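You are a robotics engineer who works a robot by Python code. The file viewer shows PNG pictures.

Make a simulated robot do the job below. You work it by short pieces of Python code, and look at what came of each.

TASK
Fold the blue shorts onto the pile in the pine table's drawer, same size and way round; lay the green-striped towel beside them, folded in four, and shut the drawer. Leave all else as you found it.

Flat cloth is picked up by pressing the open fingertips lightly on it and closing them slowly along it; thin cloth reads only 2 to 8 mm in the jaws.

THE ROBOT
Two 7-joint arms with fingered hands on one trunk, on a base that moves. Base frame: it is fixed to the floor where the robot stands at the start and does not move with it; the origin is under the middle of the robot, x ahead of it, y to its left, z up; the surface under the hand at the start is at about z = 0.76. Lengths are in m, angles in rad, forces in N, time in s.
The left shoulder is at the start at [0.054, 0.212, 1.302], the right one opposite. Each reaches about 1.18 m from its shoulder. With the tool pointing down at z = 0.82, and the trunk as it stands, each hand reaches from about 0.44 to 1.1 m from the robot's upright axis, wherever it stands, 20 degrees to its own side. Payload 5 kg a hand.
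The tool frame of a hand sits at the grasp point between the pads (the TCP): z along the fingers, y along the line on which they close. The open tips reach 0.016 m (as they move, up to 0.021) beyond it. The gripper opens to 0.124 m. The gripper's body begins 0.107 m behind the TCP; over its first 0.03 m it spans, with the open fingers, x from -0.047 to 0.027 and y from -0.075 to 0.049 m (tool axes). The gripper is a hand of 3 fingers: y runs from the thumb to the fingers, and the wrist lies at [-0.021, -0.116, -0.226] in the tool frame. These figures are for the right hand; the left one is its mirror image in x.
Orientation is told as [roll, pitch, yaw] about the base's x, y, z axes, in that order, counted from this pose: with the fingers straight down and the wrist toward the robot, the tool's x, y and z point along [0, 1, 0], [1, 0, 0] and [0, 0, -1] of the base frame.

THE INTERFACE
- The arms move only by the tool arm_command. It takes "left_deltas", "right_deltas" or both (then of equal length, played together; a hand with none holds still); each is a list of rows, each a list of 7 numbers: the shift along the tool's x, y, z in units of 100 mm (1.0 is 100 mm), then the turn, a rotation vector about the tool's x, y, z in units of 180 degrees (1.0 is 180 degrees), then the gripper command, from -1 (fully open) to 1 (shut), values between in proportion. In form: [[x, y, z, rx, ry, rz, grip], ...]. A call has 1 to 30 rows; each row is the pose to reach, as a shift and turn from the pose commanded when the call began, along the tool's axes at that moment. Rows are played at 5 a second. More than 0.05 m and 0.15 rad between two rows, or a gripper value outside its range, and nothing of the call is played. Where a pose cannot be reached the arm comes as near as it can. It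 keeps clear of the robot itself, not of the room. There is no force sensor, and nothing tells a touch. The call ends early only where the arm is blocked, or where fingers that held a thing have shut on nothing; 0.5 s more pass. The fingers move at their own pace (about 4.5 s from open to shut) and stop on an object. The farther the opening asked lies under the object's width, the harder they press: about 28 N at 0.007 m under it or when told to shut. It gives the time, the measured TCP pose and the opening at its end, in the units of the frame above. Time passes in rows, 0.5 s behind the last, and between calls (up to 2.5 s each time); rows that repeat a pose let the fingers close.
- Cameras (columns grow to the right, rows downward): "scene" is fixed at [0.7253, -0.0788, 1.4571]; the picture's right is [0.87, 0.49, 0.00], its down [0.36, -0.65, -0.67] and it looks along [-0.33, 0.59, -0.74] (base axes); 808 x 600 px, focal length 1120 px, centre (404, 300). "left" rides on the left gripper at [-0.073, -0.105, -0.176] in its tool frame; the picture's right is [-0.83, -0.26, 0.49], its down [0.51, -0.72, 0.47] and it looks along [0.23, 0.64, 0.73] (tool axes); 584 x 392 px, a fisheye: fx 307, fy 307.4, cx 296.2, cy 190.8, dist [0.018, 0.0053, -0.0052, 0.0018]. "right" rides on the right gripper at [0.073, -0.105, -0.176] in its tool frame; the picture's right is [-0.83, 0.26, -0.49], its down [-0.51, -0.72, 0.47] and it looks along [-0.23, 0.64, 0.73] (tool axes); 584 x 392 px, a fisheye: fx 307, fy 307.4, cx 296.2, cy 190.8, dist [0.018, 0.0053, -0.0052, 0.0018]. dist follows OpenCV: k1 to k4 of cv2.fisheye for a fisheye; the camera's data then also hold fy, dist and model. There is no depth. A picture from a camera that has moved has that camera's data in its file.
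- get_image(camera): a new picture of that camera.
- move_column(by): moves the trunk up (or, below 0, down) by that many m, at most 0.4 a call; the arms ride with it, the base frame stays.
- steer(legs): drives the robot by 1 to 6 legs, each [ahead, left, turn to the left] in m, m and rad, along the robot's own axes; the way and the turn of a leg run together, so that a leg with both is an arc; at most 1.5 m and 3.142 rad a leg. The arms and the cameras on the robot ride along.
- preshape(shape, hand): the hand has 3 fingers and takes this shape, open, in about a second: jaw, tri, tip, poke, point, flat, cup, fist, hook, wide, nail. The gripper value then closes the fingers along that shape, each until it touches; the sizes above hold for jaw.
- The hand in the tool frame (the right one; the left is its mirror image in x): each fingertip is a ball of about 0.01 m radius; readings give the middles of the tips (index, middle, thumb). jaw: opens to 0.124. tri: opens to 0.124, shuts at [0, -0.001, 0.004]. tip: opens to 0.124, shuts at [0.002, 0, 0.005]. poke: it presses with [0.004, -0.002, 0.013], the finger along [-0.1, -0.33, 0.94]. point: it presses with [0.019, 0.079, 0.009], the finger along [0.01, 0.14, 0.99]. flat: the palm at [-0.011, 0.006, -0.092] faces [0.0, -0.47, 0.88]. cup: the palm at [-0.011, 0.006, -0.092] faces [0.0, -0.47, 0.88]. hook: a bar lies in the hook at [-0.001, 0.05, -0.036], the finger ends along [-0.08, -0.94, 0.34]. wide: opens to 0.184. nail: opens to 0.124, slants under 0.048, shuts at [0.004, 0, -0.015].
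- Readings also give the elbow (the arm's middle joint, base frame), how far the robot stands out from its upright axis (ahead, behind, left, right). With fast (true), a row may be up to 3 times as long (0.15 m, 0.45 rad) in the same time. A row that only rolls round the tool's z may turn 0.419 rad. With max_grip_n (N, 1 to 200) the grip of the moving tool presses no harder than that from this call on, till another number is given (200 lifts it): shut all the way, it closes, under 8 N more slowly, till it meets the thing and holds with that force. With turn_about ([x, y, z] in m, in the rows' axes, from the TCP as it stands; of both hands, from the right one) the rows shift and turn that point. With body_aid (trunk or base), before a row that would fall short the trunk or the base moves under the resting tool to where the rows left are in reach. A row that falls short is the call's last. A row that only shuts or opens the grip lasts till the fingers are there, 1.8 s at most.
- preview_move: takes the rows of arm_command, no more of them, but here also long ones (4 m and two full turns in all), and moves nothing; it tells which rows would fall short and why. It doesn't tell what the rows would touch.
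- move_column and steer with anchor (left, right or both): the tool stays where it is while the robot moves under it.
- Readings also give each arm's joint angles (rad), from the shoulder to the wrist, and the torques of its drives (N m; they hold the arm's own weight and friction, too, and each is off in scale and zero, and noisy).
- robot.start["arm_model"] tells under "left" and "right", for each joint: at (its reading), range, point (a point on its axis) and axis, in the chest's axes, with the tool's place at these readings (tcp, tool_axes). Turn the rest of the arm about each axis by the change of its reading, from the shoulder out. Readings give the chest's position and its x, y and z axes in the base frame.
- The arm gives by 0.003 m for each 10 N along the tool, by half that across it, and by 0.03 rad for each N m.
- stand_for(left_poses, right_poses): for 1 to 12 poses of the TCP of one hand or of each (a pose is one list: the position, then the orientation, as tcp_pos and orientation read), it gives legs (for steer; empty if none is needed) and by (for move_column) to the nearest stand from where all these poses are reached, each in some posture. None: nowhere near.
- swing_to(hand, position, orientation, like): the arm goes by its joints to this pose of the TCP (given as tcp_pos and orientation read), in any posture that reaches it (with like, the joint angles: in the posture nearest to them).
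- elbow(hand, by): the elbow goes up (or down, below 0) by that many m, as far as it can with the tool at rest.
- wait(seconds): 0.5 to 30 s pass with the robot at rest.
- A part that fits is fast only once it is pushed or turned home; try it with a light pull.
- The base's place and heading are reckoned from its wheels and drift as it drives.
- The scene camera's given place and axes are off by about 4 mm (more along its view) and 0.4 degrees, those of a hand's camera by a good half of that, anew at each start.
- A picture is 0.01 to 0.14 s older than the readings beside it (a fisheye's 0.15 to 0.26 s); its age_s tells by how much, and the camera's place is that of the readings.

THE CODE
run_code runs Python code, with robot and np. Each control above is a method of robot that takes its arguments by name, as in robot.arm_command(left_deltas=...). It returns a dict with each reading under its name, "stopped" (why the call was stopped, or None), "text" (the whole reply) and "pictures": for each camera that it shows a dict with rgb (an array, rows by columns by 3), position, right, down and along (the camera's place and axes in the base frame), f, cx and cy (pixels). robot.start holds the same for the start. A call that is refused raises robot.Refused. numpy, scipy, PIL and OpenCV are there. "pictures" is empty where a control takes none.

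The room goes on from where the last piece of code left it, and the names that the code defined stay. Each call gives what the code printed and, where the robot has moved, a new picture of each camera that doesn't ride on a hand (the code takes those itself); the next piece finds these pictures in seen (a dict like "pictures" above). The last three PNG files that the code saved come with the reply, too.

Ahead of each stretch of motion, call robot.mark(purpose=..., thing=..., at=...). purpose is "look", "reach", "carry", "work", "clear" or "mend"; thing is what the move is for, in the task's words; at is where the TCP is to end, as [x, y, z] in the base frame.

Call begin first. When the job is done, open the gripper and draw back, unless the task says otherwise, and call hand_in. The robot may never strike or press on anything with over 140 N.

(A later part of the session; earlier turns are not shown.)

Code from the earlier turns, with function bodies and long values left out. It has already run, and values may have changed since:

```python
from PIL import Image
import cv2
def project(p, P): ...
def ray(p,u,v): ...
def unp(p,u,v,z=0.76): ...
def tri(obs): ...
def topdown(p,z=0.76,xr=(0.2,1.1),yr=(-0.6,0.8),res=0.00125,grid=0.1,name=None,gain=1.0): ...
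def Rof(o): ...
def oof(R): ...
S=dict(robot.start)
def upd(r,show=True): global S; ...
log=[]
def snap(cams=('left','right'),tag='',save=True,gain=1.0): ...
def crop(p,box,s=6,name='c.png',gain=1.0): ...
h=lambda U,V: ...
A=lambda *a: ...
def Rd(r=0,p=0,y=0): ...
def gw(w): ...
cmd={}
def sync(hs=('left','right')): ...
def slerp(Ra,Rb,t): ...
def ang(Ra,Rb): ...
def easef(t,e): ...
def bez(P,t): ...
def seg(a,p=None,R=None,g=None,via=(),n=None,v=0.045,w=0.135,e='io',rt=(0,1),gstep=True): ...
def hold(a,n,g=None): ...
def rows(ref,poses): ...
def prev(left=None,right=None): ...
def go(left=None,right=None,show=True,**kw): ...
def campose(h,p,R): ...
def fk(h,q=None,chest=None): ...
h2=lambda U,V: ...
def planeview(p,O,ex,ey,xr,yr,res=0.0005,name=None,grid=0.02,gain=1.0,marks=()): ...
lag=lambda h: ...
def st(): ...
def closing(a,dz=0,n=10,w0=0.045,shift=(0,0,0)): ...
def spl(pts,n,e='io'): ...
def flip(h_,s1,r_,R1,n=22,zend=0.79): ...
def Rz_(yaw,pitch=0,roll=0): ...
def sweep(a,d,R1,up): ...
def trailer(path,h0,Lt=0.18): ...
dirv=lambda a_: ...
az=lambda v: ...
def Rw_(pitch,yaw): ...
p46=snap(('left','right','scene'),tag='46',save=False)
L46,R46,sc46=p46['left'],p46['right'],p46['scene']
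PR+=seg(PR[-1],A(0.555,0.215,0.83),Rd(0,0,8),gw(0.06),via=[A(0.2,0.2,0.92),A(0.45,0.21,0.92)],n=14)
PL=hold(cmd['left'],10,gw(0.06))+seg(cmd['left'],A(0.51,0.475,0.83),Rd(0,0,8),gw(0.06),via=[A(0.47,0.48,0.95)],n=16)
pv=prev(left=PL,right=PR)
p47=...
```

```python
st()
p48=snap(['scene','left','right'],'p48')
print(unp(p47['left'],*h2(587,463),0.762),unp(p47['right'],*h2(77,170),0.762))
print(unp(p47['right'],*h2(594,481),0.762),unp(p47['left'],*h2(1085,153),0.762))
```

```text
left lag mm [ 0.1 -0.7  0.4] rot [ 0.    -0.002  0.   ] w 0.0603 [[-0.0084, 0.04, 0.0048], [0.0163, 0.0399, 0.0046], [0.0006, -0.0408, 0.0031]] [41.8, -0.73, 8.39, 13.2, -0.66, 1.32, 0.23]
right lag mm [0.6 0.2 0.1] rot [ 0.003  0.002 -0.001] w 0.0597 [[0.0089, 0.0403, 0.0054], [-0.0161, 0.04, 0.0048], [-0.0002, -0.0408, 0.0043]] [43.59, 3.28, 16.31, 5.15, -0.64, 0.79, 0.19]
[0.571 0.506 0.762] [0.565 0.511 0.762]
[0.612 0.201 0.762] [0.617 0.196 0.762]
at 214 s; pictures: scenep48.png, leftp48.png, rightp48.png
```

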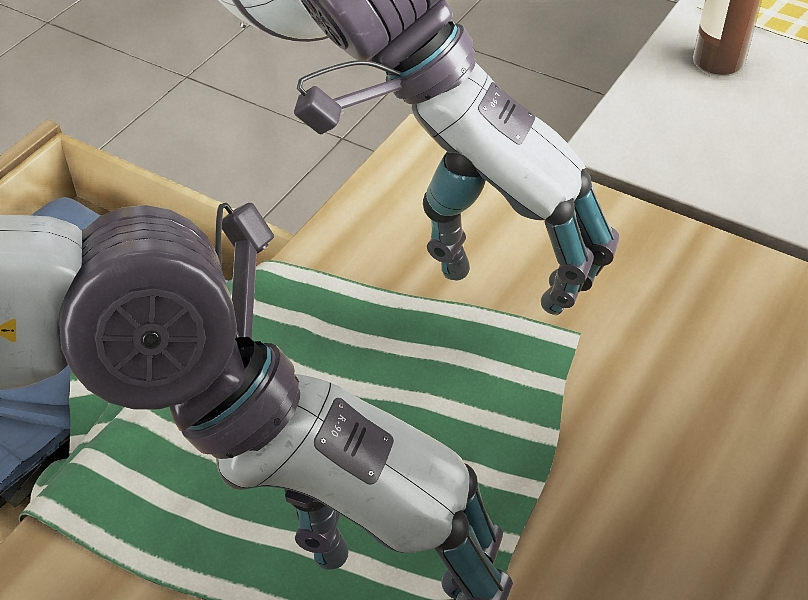

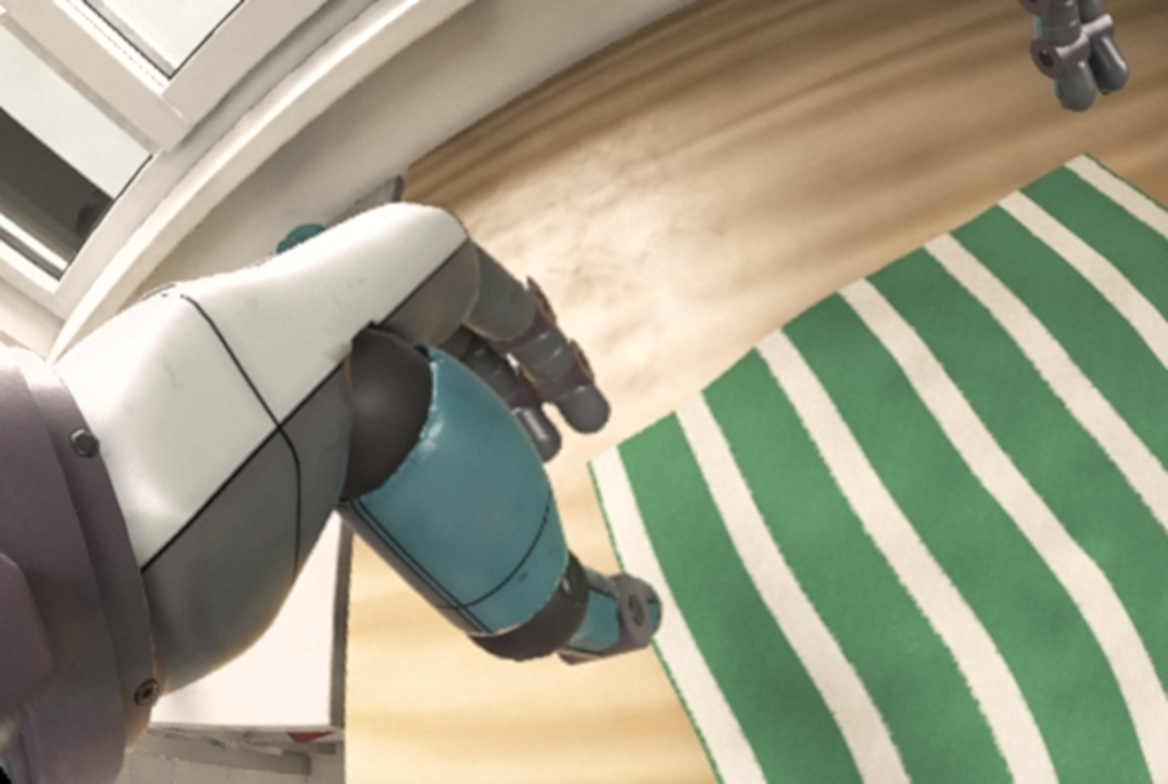

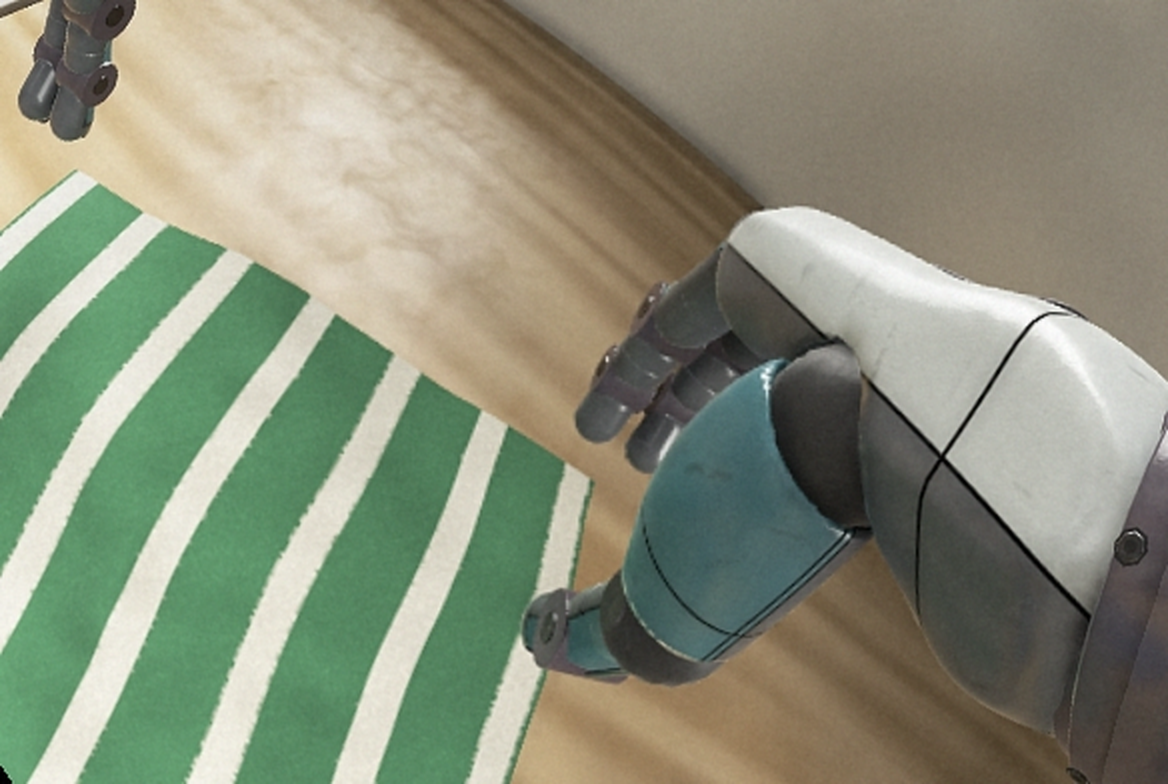

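```python
a=topdown(p48['left'],0.762,(0.3,0.7),(0.1,0.6),0.0008,0.05)
b=topdown(p48['right'],0.762,(0.3,0.7),(0.1,0.6),0.0008,0.05)
Image.fromarray(np.hstack([a,b])).save('td.png')
c=topdown(p48['scene'],0.762,(0.1,0.7),(0.1,0.6),0.0008,0.05,'tds.png')
print(unp(p48['scene'],580,335,0.762))
print(tri([(p48['left'],*h2(587,463)),(p48['right'],*h2(77,170))]))
print(tri([(p48['right'],*h2(594,481)),(p48['left'],*h2(1085,153))]))
for k in S: print(k,S[k])
```

```text
.478, 0.099, -1.414, 0.717]
left_joint torques: [41.8, -0.73, 8.39, 13.2, -0.66, 1.32, 0.23]
left_elbow: [0.0331, 0.713, 0.9419]
right_tcp_pos: [0.5556, 0.2152, 0.8301]
right_orientation: [0.003, 0.002, 0.139]
right_gripper_width: 0.0597
right_shape: jaw
right_fingertips: [[0.0089, 0.0403, 0.0054], [-0.0161, 0.04, 0.0048], [-0.0002, -0.0408, 0.0043]]
right_joint angles: [1.573, 0.695, -1.517, 1.356, 0.899, -0.815, 0.759]
right_joint torques: [43.59, 3.28, 16.31, 5.15, -0.64, 0.79, 0.19]
right_elbow: [0.0899, -0.0651, 1.166]
left joints allow a turn about the tool's z of: [2.443, -2.094]
right joints allow a turn about the tool's z of: [2.269, -1.571]
trunk travel left (down, up): [-0.49, 0.073]
robot x, y, heading: [-0.3316, 0.4254, 0.004]
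stands out: [0.97, 0.26, 0.38, 0.57]
chest position: [-0.294, 0.4254, 1.3095]
chest axes: [[0.9342, -0.0005, -0.3567], [0.0006, 1.0, 0.0002], [0.3567, -0.0004, 0.9342]]
time 214.1
left_tcp_pos [0.5101, 0.4743, 0.8304]
left_orientation [0.0, -0.002, 0.14]
left_gripper_width 0.0603
left_shape jaw
left_fingertips [[-0.0084, 0.04, 0.0048], [0.0163, 0.0399, 0.0046], [0.0006, -0.0408, 0.0031]]
left_joint angles [1.011, 0.202, -0.62, 1.478, 0.099, -1.414, 0.717]
left_joint torques [41.8, -0.73, 8.39, 13.2, -0.66, 1.32, 0.23]
left_elbow [0.0331, 0.713, 0.9419]
right_tcp_pos [0.5556, 0.2152, 0.8301]
right_orientation [0.003, 0.002, 0.139]
right_gripper_width 0.0597
right_shape jaw
right_fingertips [[0.0089, 0.0403, 0.0054], [-0.0161, 0.04, 0.0048], [-0.0002, -0.0408, 0.0043]]
right_joint angles [1.573, 0.695, -1.517, 1.356, 0.899, -0.815, 0.759]
right_joint torques [43.59, 3.28, 16.31, 5.15, -0.64, 0.79, 0.19]
right_elbow [0.0899, -0.0651, 1.166]
trunk travel left (down, up) [-0.49, 0.073]
robot x, y, heading [-0.3316, 0.4254, 0.004]
stands out [0.97, 0.26, 0.38, 0.57]
chest position [-0.294, 0.4254, 1.3095]
chest axes [[0.9342, -0.0005, -0.3567], [0.0006, 1.0, 0.0002], [0.3567, -0.0004, 0.9342]]
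pictures {'scene': {'position': array([ 0.725, -0.079,  1.457]), 'right': array([0.873, 0.487, 0.   ]), 'down': array([ 0.361, -0.647, -0.672]), 'along': array([-0.327,  0.586, -0.741]), 'f': 1119.6, 'cx': 404.0, 'cy': 300.0, 'age_s': 0.098, 'rgb': array([[[178, 170, 156],
        [176, 168, 156],
        [171, 164, 151],
        ...,
        [224, 208, 113],
        [228, 212, 116],
        [227, 212, 113]],

       [[154, 147, 135],
        [166, 159, 147],
        [176, 169, 157],
        ...,
        [224, 210, 122],
        [226, 212, 120],
        [224, 211, 117]],

       [[164, 158, 145],
        [160, 154, 141],
        [168, 162, 150],
        ...,
        [215, 205, 139],
        [220, 209, 137],
        [217, 205, 129]],

       ...,

       [[113, 115, 109],
        [109, 113, 107],
        [110, 112, 107],
        ...,
        [ 50,  60,  71],
        [ 52,  61,  73],
        [ 52,  62,  73]],

       [[112, 113, 108],
        [108, 111, 104],
        [108, 110, 104],
        ...,
        [ 52,  60,  73],
        [ 54,  62,  74],
        [ 55,  65,  76]],

       [[112, 112, 107],
        [108, 109, 103],
        [106, 108, 103],
        ...,
        [ 53,  60,  73],
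        [ 54,  62,  73],
        [ 53,  62,  74]]], shape=(600, 808, 3), dtype=uint8)}, 'right': {'position': array([0.57 , 0.164, 1.096]), 'right': array([ 0.266, -0.83 ,  0.491]), 'down': array([-0.722, -0.509, -0.469]), 'along': array([ 0.639, -0.23 , -0.734]), 'f': 307.0, 'cx': 296.2, 'cy': 190.8, 'fy': 307.4, 'dist': array([ 0.018,  0.005, -0.005,  0.002]), 'model': 'fisheye', 'age_s': 0.2, 'rgb': array([[[136, 131, 120],
        [132, 128, 117],
        [134, 132, 120],
        ...,
        [126, 121, 106],
        [127, 119, 106],
        [126, 119, 108]],

       [[138, 133, 123],
        [138, 134, 123],
        [136, 134, 123],
        ...,
        [128, 120, 109],
        [127, 119, 109],
        [125, 119, 107]],

       [[141, 139, 127],
        [139, 136, 123],
        [140, 136, 124],
        ...,
        [128, 122, 110],
        [126, 120, 109],
        [126, 120, 109]],

       ...,

       [[  0,   0,   0],
        [  0,   0,   0],
        [  0,   0,   0],
        ...,
        [ 78,  68,  64],
        [ 81,  69,  65],
        [ 79,  68,  64]],

       [[  0,   0,   0],
        [  0,   0,   0],
        [  0,   0,   0],
        ...,
        [ 77,  67,  64],
        [ 78,  68,  65],
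        [ 78,  69,  66]],

       [[  0,   0,   0],
        [  0,   0,   0],
        [  1,   0,   0],
        ...,
        [ 74,  64,  63],
        [ 75,  64,  63],
        [ 72,  64,  62]]], shape=(392, 584, 3), dtype=uint8)}, 'left': {'position': array([0.43 , 0.472, 1.139]), 'right': array([-0.264, -0.831, -0.489]), 'down': array([-0.723,  0.506, -0.47 ]), 'along': array([ 0.638,  0.23 , -0.735]), 'f': 307.0, 'cx': 296.2, 'cy': 190.8, 'fy': 307.4, 'dist': array([ 0.018,  0.005, -0.005,  0.002]), 'model': 'fisheye', 'age_s': 0.19, 'rgb': array([[[ 61,  57,  52],
        [100,  96,  91],
        [172, 167, 160],
        ...,
        [ 76,  61,  43],
        [ 78,  62,  44],
        [ 78,  63,  45]],

       [[138, 133, 127],
        [106, 101,  96],
        [120, 115, 108],
        ...,
        [ 76,  61,  44],
        [ 78,  64,  45],
        [ 79,  63,  45]],

       [[227, 220, 214],
        [180, 174, 168],
        [121, 116, 110],
        ...,
        [ 77,  62,  44],
        [ 77,  62,  44],
        [ 79,  64,  46]],

       ...,

       [[  1,   1,   1],
        [  0,   0,   0],
        [  0,   0,   0],
        ...,
        [ 91,  89,  93],
        [105,  95,  90],
        [125, 109,  97]],

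       [[  0,   1,   1],
        [  1,   1,   2],
        [  0,   0,   0],
        ...,
        [ 97,  89,  85],
        [123, 107,  92],
        [141, 118,  96]],

       [[  1,   2,   2],
        [  2,   2,   3],
        [  0,   0,   1],
        ...,
        [115, 103,  91],
        [138, 117,  96],
        [153, 127, 100]]], shape=(392, 584, 3), dtype=uint8)}}
arm_model {'left': {'at': [0.14155, 0.85957, 0.503, 2.09823, 0.94248, -1.4104, 0.10926], 'range': [[-1.15192, 2.96706], [-0.40143, 2.56563], [-2.56563, 2.56563], [0.03491, 2.51327], [-2.86234, 2.86234], [-2.00713, 2.00713], [-3.00197, 3.00197]], 'point': [[0.02, 0.1279, 0.0], [0.02, 0.2117, 0.0], [0.0332, 0.3205, -0.0928], [0.0933, 0.5854, -0.2918], [0.204, 0.5992, -0.1979], [0.4018, 0.5663, 0.0257], [0.4483, 0.5662, -0.0037]], 'axis': [[0.0, -1.0, 0.0], [0.99, 0.0, 0.1411], [-0.0921, -0.7575, 0.6463], [0.5708, -0.572, -0.5891], [-0.6587, 0.1094, -0.7444], [-0.061, -0.9939, -0.092], [-0.8455, 0.0025, 0.5339]], 'slides': [False, False, False, False, False, False, False], 'tcp': [0.5899, 0.5444, -0.1442], 'tool_axes': [[0.0028, 1.0, -0.0002], [0.9353, -0.0026, 0.354], [0.3539, -0.0012, -0.9353]]}, 'right': {'at': [0.95923, 0.1206, -0.78086, 1.89037, 0.05306, -1.76959, 0.79779], 'range': [[-1.15192, 2.96706], [-0.40143, 2.56563], [-2.56563, 2.56563], [0.03491, 2.51327], [-2.86234, 2.86234], [-2.00713, 2.00713], [-3.00197, 3.00197]], 'point': [[0.02, -0.128, 0.0], [0.02, -0.2117, 0.0], [0.1366, -0.229, -0.0818], [0.426, -0.2442, -0.2535], [0.487, -0.1413, -0.1702], [0.5463, 0.0693, 0.0355], [0.5928, 0.0693, 0.0062]], 'axis': [[0.0, -1.0, 0.0], [-0.5741, 0.0, -0.8188], [0.8128, -0.1203, -0.57], [0.3342, -0.7051, 0.6254], [0.1976, 0.7012, 0.685], [0.3826, -0.6985, 0.6047], [0.8457, 0.0013, -0.5336]], 'slides': [False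, False, False, False, False, False, False], 'tcp': [0.7345, 0.091, -0.1343], 'tool_axes': [[-0.0009, 1.0, 0.0011], [0.9351, 0.0005, 0.3543], [0.3543, 0.0013, -0.9351]]}}
right joints allow a turn about the tool's z of [2.269, -1.571]
stopped in row 6 (right hand) the held thing left the tool; the commanded pose is now the measured one
left joints allow a turn about the tool's z of [2.443, -2.094]
stopped in row 7 (right hand) the held thing left the tool; the commanded pose is now the measured one
stopped in row 4 (right hand) the held thing left the tool; the commanded pose is now the measured one
at 214 s; pictures: td.png, tds.png
```

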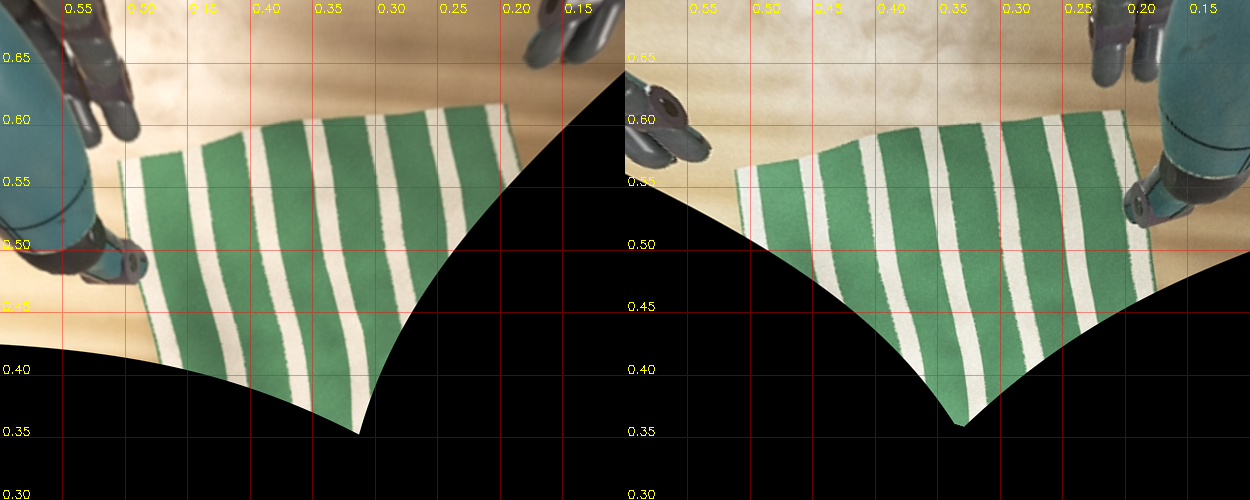

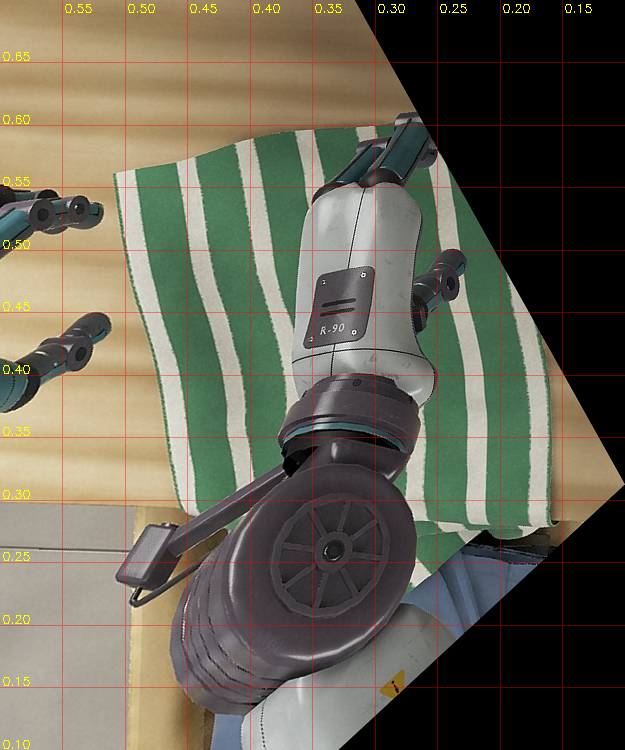

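```python
print([(t,list(o.keys())) for t,o in log])
p0=robot.start['pictures']
Image.fromarray(p0['scene']['rgb']).save('s0.png')
topdown(p0['scene'],0.762,(0.2,0.9),(0.0,0.8),0.001,0.05,'td0.png');
```

```text
[('1', ['left', 'right']), ('2', ['left', 'right']), ('3', ['left']), ('4', ['left']), ('5', ['left', 'right']), ('6', ['left', 'right']), ('7', ['right']), ('8', ['left', 'right']), ('9', ['left']), ('10', ['left', 'right']), ('11', ['left', 'right']), ('12', ['left', 'right']), ('13', ['left', 'right']), ('14', ['left', 'right']), ('15', ['left', 'right']), ('16', ['left', 'right']), ('17', ['right']), ('18', ['left', 'right']), ('19', ['left', 'right']), ('20', ['left', 'right']), ('21', ['right']), ('22', ['left', 'right']), ('23', ['left', 'right']), ('24', ['left', 'right']), ('25', ['left', 'right']), ('26', ['left', 'right']), ('27', ['left', 'right']), ('28', ['right']), ('29', ['right']), ('30', ['right']), ('31', ['right']), ('32', ['right']), ('33', ['right']), ('34', ['right']), ('35', ['right']), ('36', ['left', 'right']), ('37', ['left', 'right']), ('38', ['left', 'right']), ('39', ['left']), ('40', ['left', 'right']), ('41', ['left']), ('42', ['left', 'right']), ('43', ['left', 'right']), ('44', ['left', 'right', 'scene']), ('45', ['left', 'right']), ('46', ['left', 'right', 'scene']), ('47', ['left', 'right']), ('p48', ['scene', 'left', 'right'])]
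at 214 s; pictures: s0.png, td0.png
```

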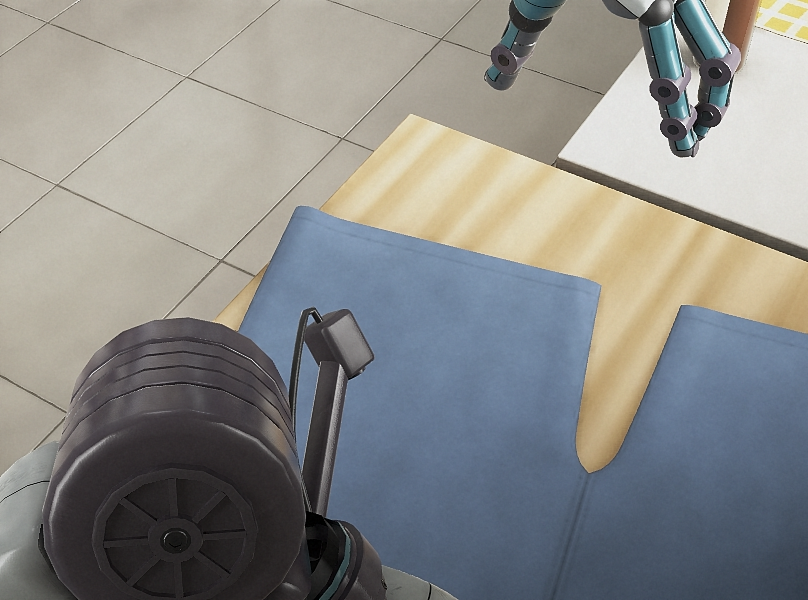

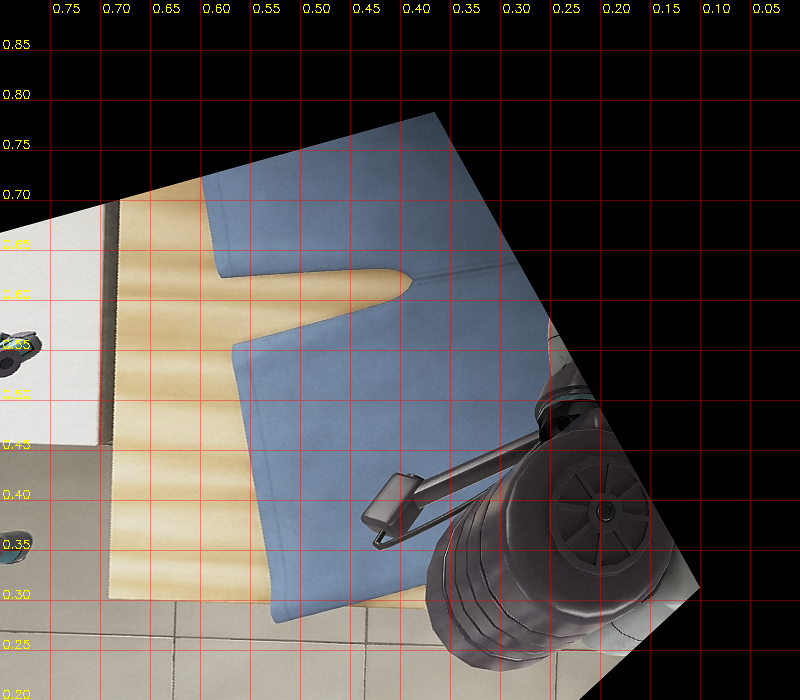

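```python
L_=dict(log)
tiles=[]
for t in ['1','2','28','29','30','31','32','33','34','35','36','37','38','40','42','43','44','45','46']:
    o=L_[t]; c='right' if 'right' in o else 'left'
    im=cv2.resize(o[c]['rgb'],(292,196)).copy(); cv2.putText(im,t,(3,20),0,0.7,(255,0,0),2); tiles.append(im)
im=cv2.resize(p0['right']['rgb'],(292,196)).copy(); tiles.append(im)
Image.fromarray(np.vstack([np.hstack(tiles[i*5:(i+1)*5]) for i in range(4)])).save('sheet.png')
```

```text
at 214 s; pictures: sheet.png
```

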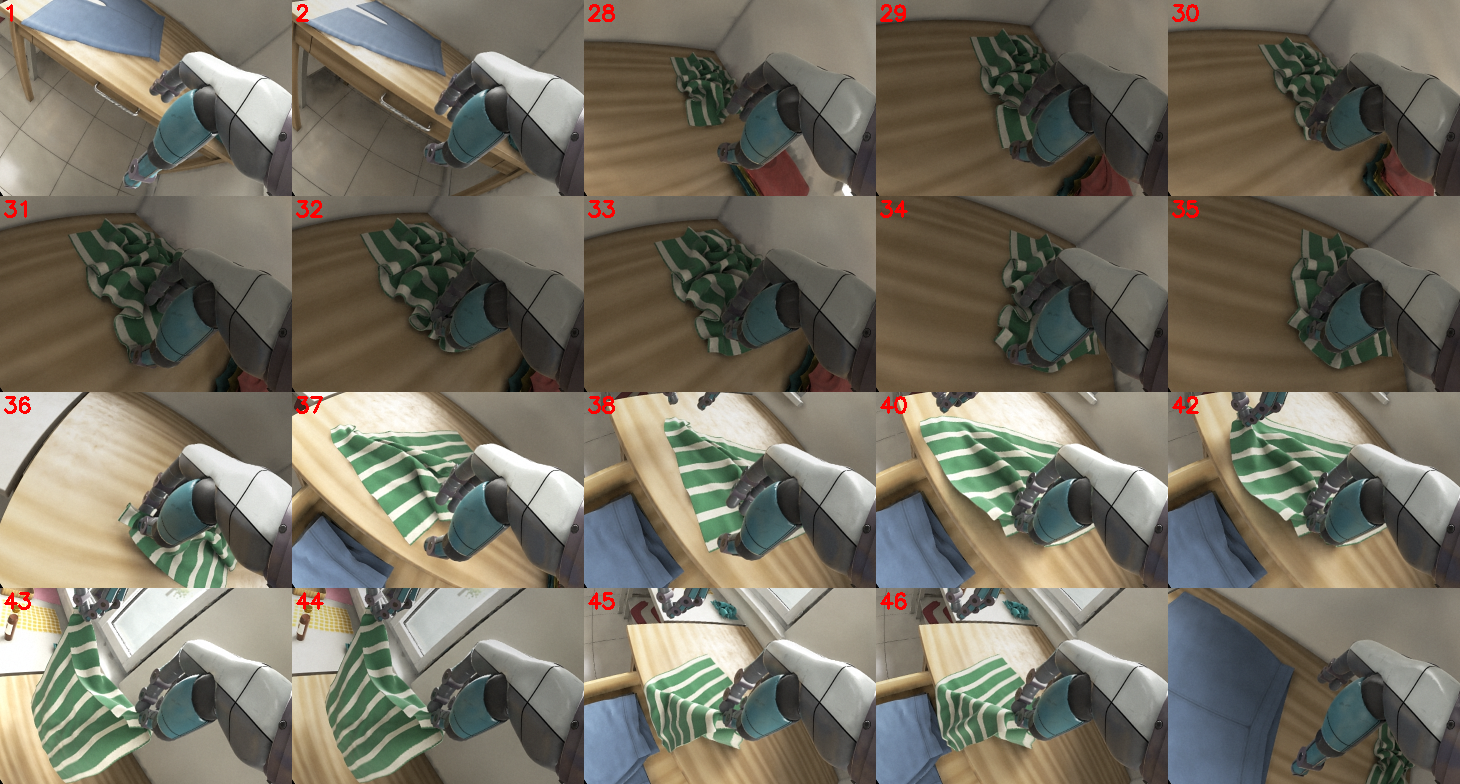

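```python
o=L_['44']
for c in ['left','right']: Image.fromarray(o[c]['rgb']).resize((1168,784),Image.LANCZOS).save(c+'_o.png')
Image.fromarray(o['scene']['rgb']).save('scene_o.png')
for c in o: print(c,o[c]['position'])
```

```text
left [0.382 0.506 1.382]
right [0.38  0.265 1.379]
scene [ 0.725 -0.079  1.457]
at 214 s; pictures: left_o.png, right_o.png, scene_o.png
```

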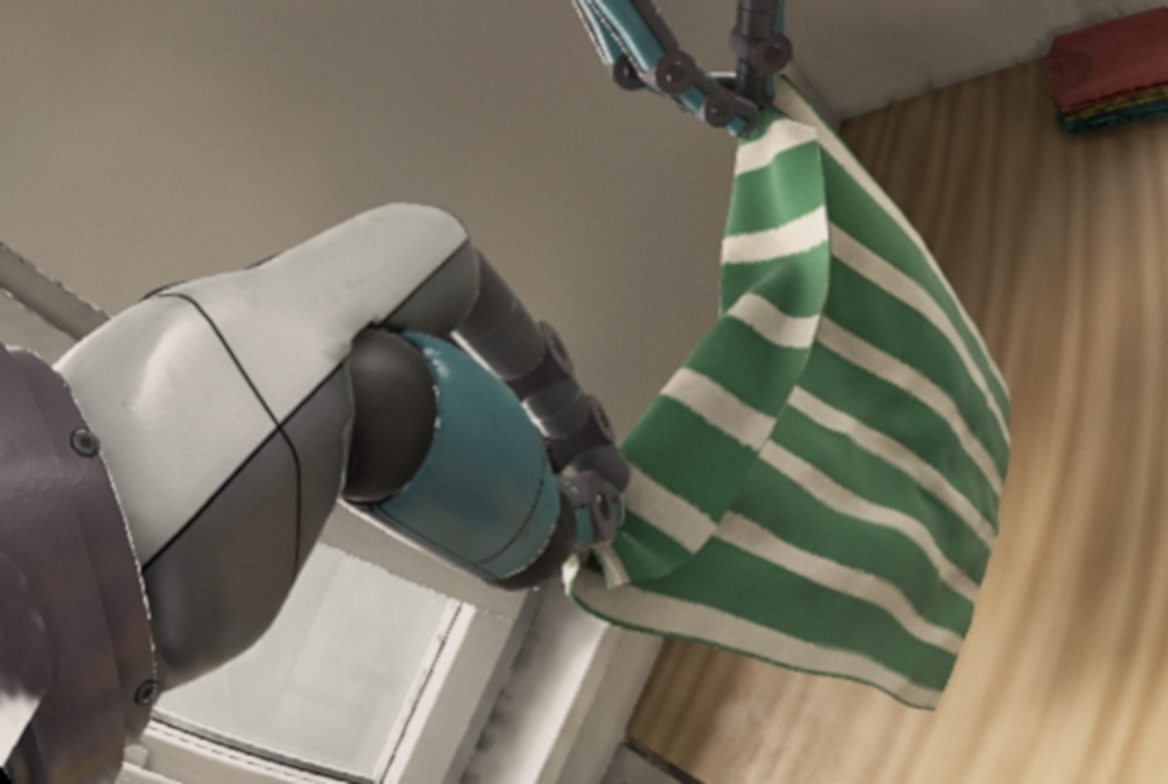

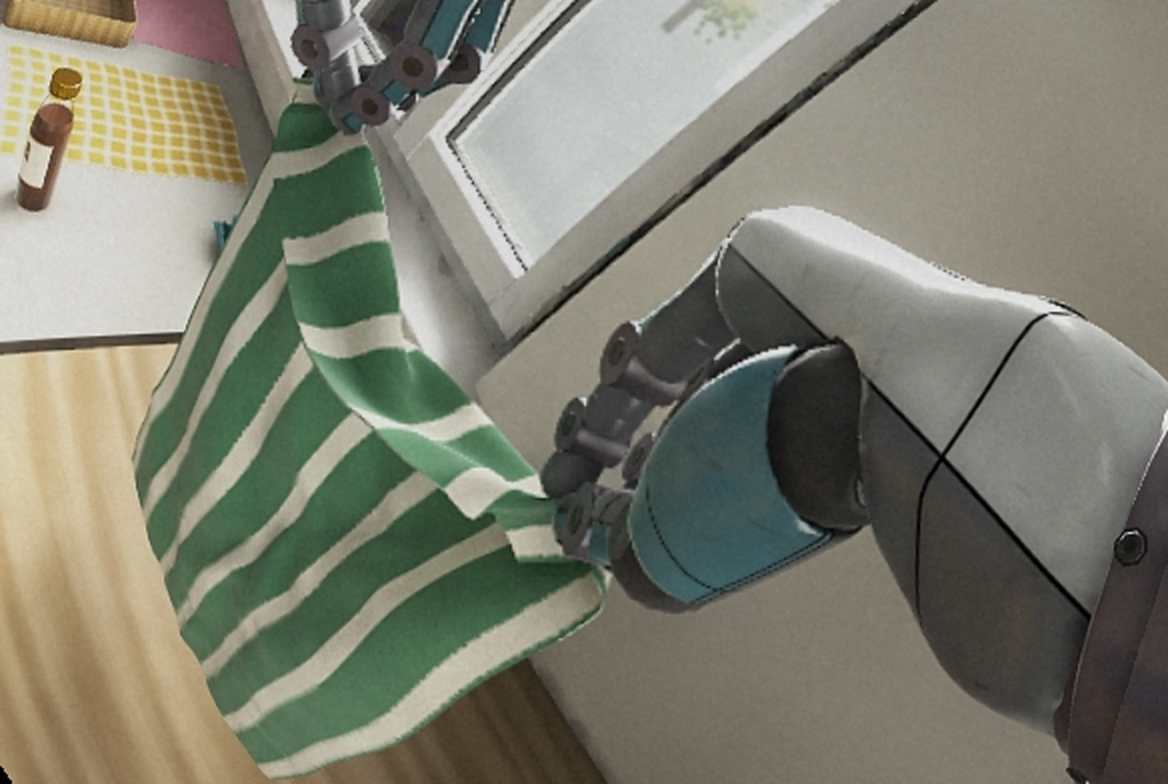

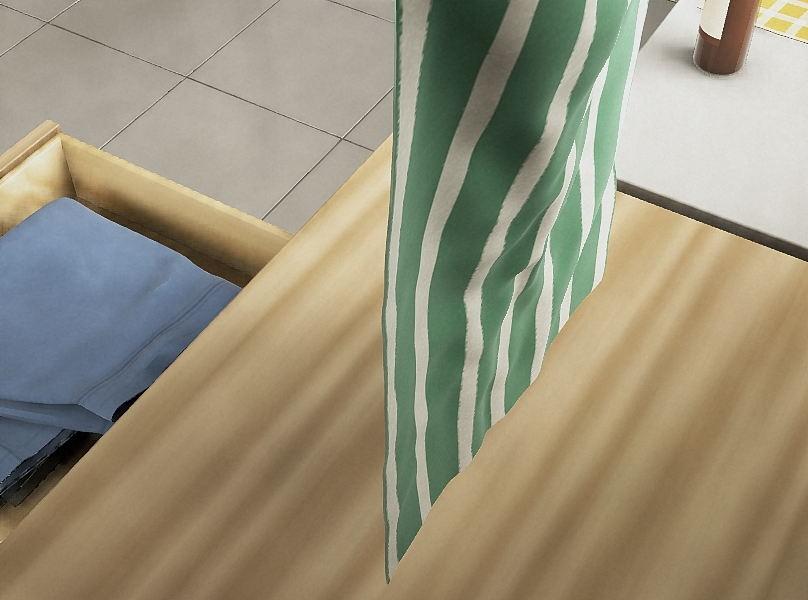

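```python
print(tri([(o['scene'],388,584),(o['right'],*h2(271,778))]))
print(tri([(o['scene'],603,279),(o['left'],*h2(935,709))]))
o=L_['46']
for c in ['left','right']: Image.fromarray(o[c]['rgb']).resize((1168,784),Image.LANCZOS).save(c+'_o.png')
Image.fromarray(o['scene']['rgb']).save('scene_o.png')
for c in o: print(c,o[c]['position'])
```

```text
(array([0.557, 0.203, 0.838]), [0.0003910009071615178, 0.00039100090716148966])
(array([0.575, 0.506, 0.837]), [0.0022551727026964437, 0.0022551727026962187])
left [0.18  0.509 1.15 ]
right [0.179 0.26  1.148]
scene [ 0.725 -0.079  1.457]
at 214 s; pictures: left_o.png, right_o.png, scene_o.png
```

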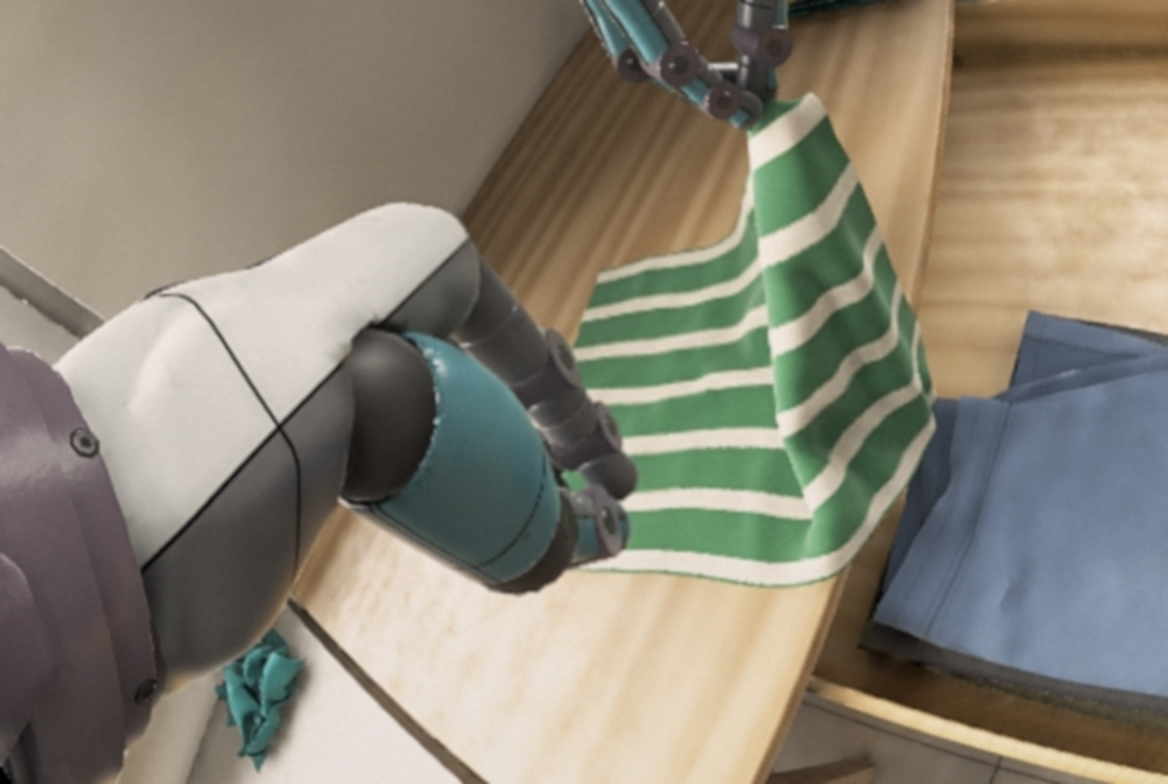

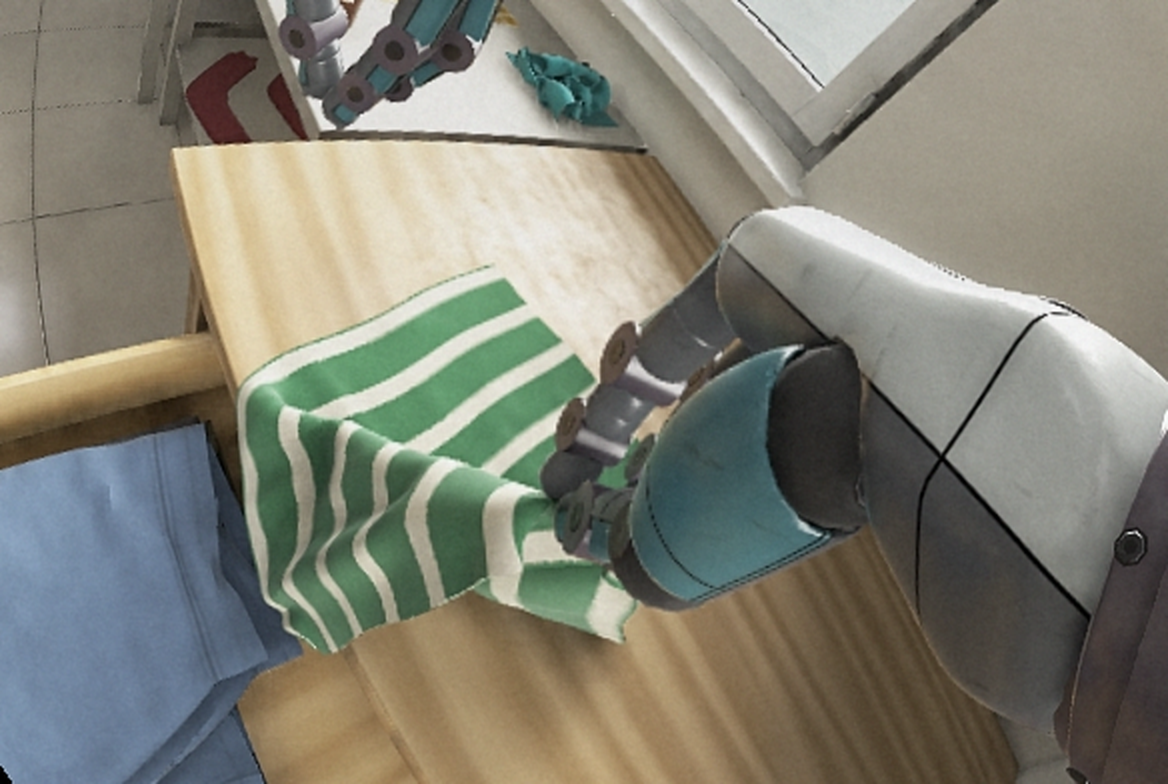

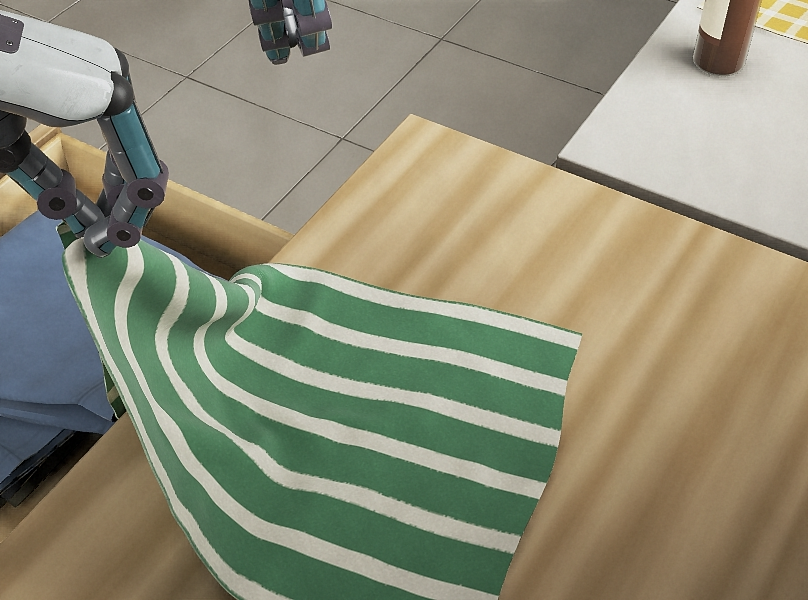

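```python
crop(o['right'],(100,120,260,340),4,'c1.png'); crop(o['left'],(380,140,500,310),5,'c2.png')
print(tri([(o['right'],*h2(328,652)),(o['left'],*h2(932,398))]))
```

```text
(array([0.282, 0.27 , 0.673]), [0.005835666051234309, 0.005835666051234387])
at 214 s; pictures: c1.png, c2.png
```

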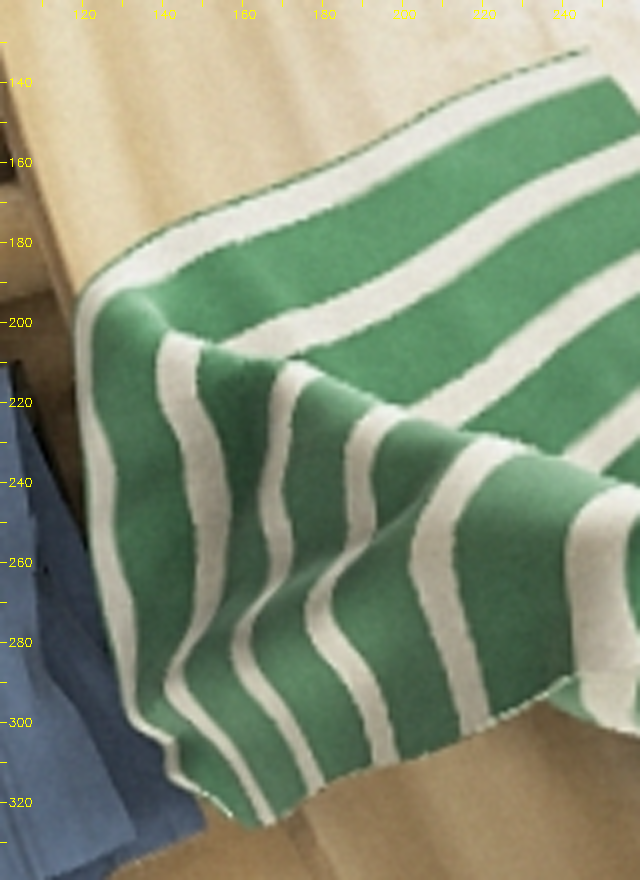

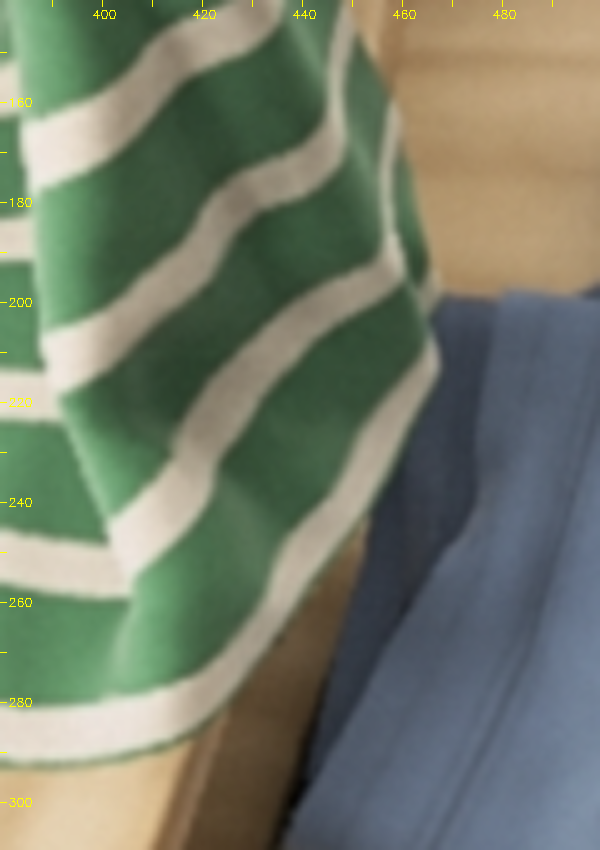

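```python
o=L_['44']
Lp={3:((722,251),(828,222)),4:((738,303),(813,333)),5:((675,380),(765,435)),6:((625,485),(707,540)),2:((738,155),(816,133))}
Rp={6:((363,133),(272,168)),5:((386,226),(285,252)),4:((403,328),(305,338)),3:((482,414),(372,425)),2:((495,475),(460,505))}
Bs={2:(427,513),3:(465,465),4:(497,421),5:(537,374),6:(566,318)}
Br={2:('right',(231,722)),3:('right',(205,672)),4:('right',(182,620)),5:('left',(977,592)),6:('left',(960,645))}
for k in range(2,7):
    ap,e1=tri([(o['left'],*h2(*Lp[k][0])),(o['right'],*h2(*Rp[k][0]))])
    en,e2=tri([(o['left'],*h2(*Lp[k][1])),(o['right'],*h2(*Rp[k][1]))])
    bo,e3=tri([(o['scene'],*Bs[k]),(o[Br[k][0]],*h2(*Br[k][1]))])
    print(k,ap,en,bo,np.round([e1[0],e2[0],e3[0]],4),'len',round(np.linalg.norm(ap-bo),3),round(np.linalg.norm(ap-en),3),round(np.linalg.norm(ap-bo)+np.linalg.norm(ap-en),3))
```

```text
2 [0.557 0.295 1.243] [0.524 0.289 1.24 ] [0.553 0.26  0.835] [0.009 0.001 0.   ] len 0.409 0.034 0.443
3 [0.588 0.326 1.218] [0.521 0.33  1.223] [0.556 0.308 0.83 ] [0.002 0.    0.   ] len 0.39 0.067 0.457
4 [0.559 0.368 1.225] [0.525 0.378 1.209] [0.558 0.356 0.825] [0.001 0.002 0.002] len 0.401 0.039 0.44
5 [0.566 0.413 1.238] [0.535 0.424 1.208] [0.567 0.4   0.833] [0.001 0.003 0.001] len 0.405 0.044 0.45
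6 [0.565 0.462 1.248] [0.54  0.471 1.216] [0.567 0.449 0.844] [0.003 0.002 0.001] len 0.404 0.042 0.446
at 214 s; pictures: none, as the robot has not moved
```

```python
PL=A(0.348,0.437,0.773); PR=A(0.382,0.196,0.772)
RL=Rd(0,-0.5,7); RR=Rd(0,0.5,7)
robot.mark(purpose='reach',thing='green-striped towel',at=PR.tolist())
n=12
l=seg(cmd['left'],PL,RL,gw(0.045),via=[PL+A(0.0,0,0.065),PL+A(0,0,0.04)],n=n)
r=seg(cmd['right'],PR,RR,gw(0.045),via=[PR+A(0.0,0,0.065),PR+A(0,0,0.04)],n=n)
pv=prev(left=l,right=r); print(pv['text'][:300])
if 'every row' in pv['text']:
    go(left=l,right=r); st()
    p49=snap(['left','right'],'49')
```

```text
every row is in reach
left fingertips at the last pose, as now bent (base frame): [[0.388, 0.434, 0.769], [0.385, 0.458, 0.769], [0.307, 0.432, 0.77]]
right fingertips at the last pose, as now bent (base frame): [[0.421, 0.21, 0.767], [0.424, 0.186, 0.767], [0.341, 0.192, 0.769]]
every row is in reach
left fingertips at the last pose, as now bent (base frame): [[0.388, 0.434, 0.769], [0.385, 0.458, 0.769], [0.307, 0.432, 0.77]]
right fingertips at the last pose, as now bent (base frame): [[0.421, 0.21, 0.767], [0.424, 0.186, 0.767], [0.341, 0.192, 0.769]]
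t 216.9 stopped: None
  left [0.3475, 0.4368, 0.7775] [-0.006, -0.005, 0.122] w 0.0462 elb [-0.079, 0.7381, 0.8769]
  right [0.3816, 0.1966, 0.7746] [-0.002, 0.003, 0.12] w 0.045 elb [-0.0058, -0.151, 1.1461]
  base [-0.3317, 0.4254, 0.004] chest [-0.2954, 0.4259, 1.3098] trunk [-0.49, 0.073] out [0.79, 0.26, 0.4, 0.66]
left lag mm [-0.5 -0.2  4.5] rot [-0.006  0.003 -0.   ] w 0.0462 [[-0.0075, 0.0324, 0.0053], [0.0165, 0.032, 0.0051], [0.0002, -0.0329, 0.0038]] [26.16, -0.63, 5.92, 9.56, -0.28, 0.54, 0.05]
right lag mm [-0.4  0.6  2.6] rot [-0.001 -0.006 -0.002] w 0.045 [[0.0098, 0.0325, 0.005], [-0.0165, 0.0318, 0.0044], [-0.0001, -0.0331, 0.0043]] [30.05, 8.13, 13.07, 7.51, -0.21, 0.17, -0.07]
at 217 s; pictures: scene, left49.png, right49.png
```

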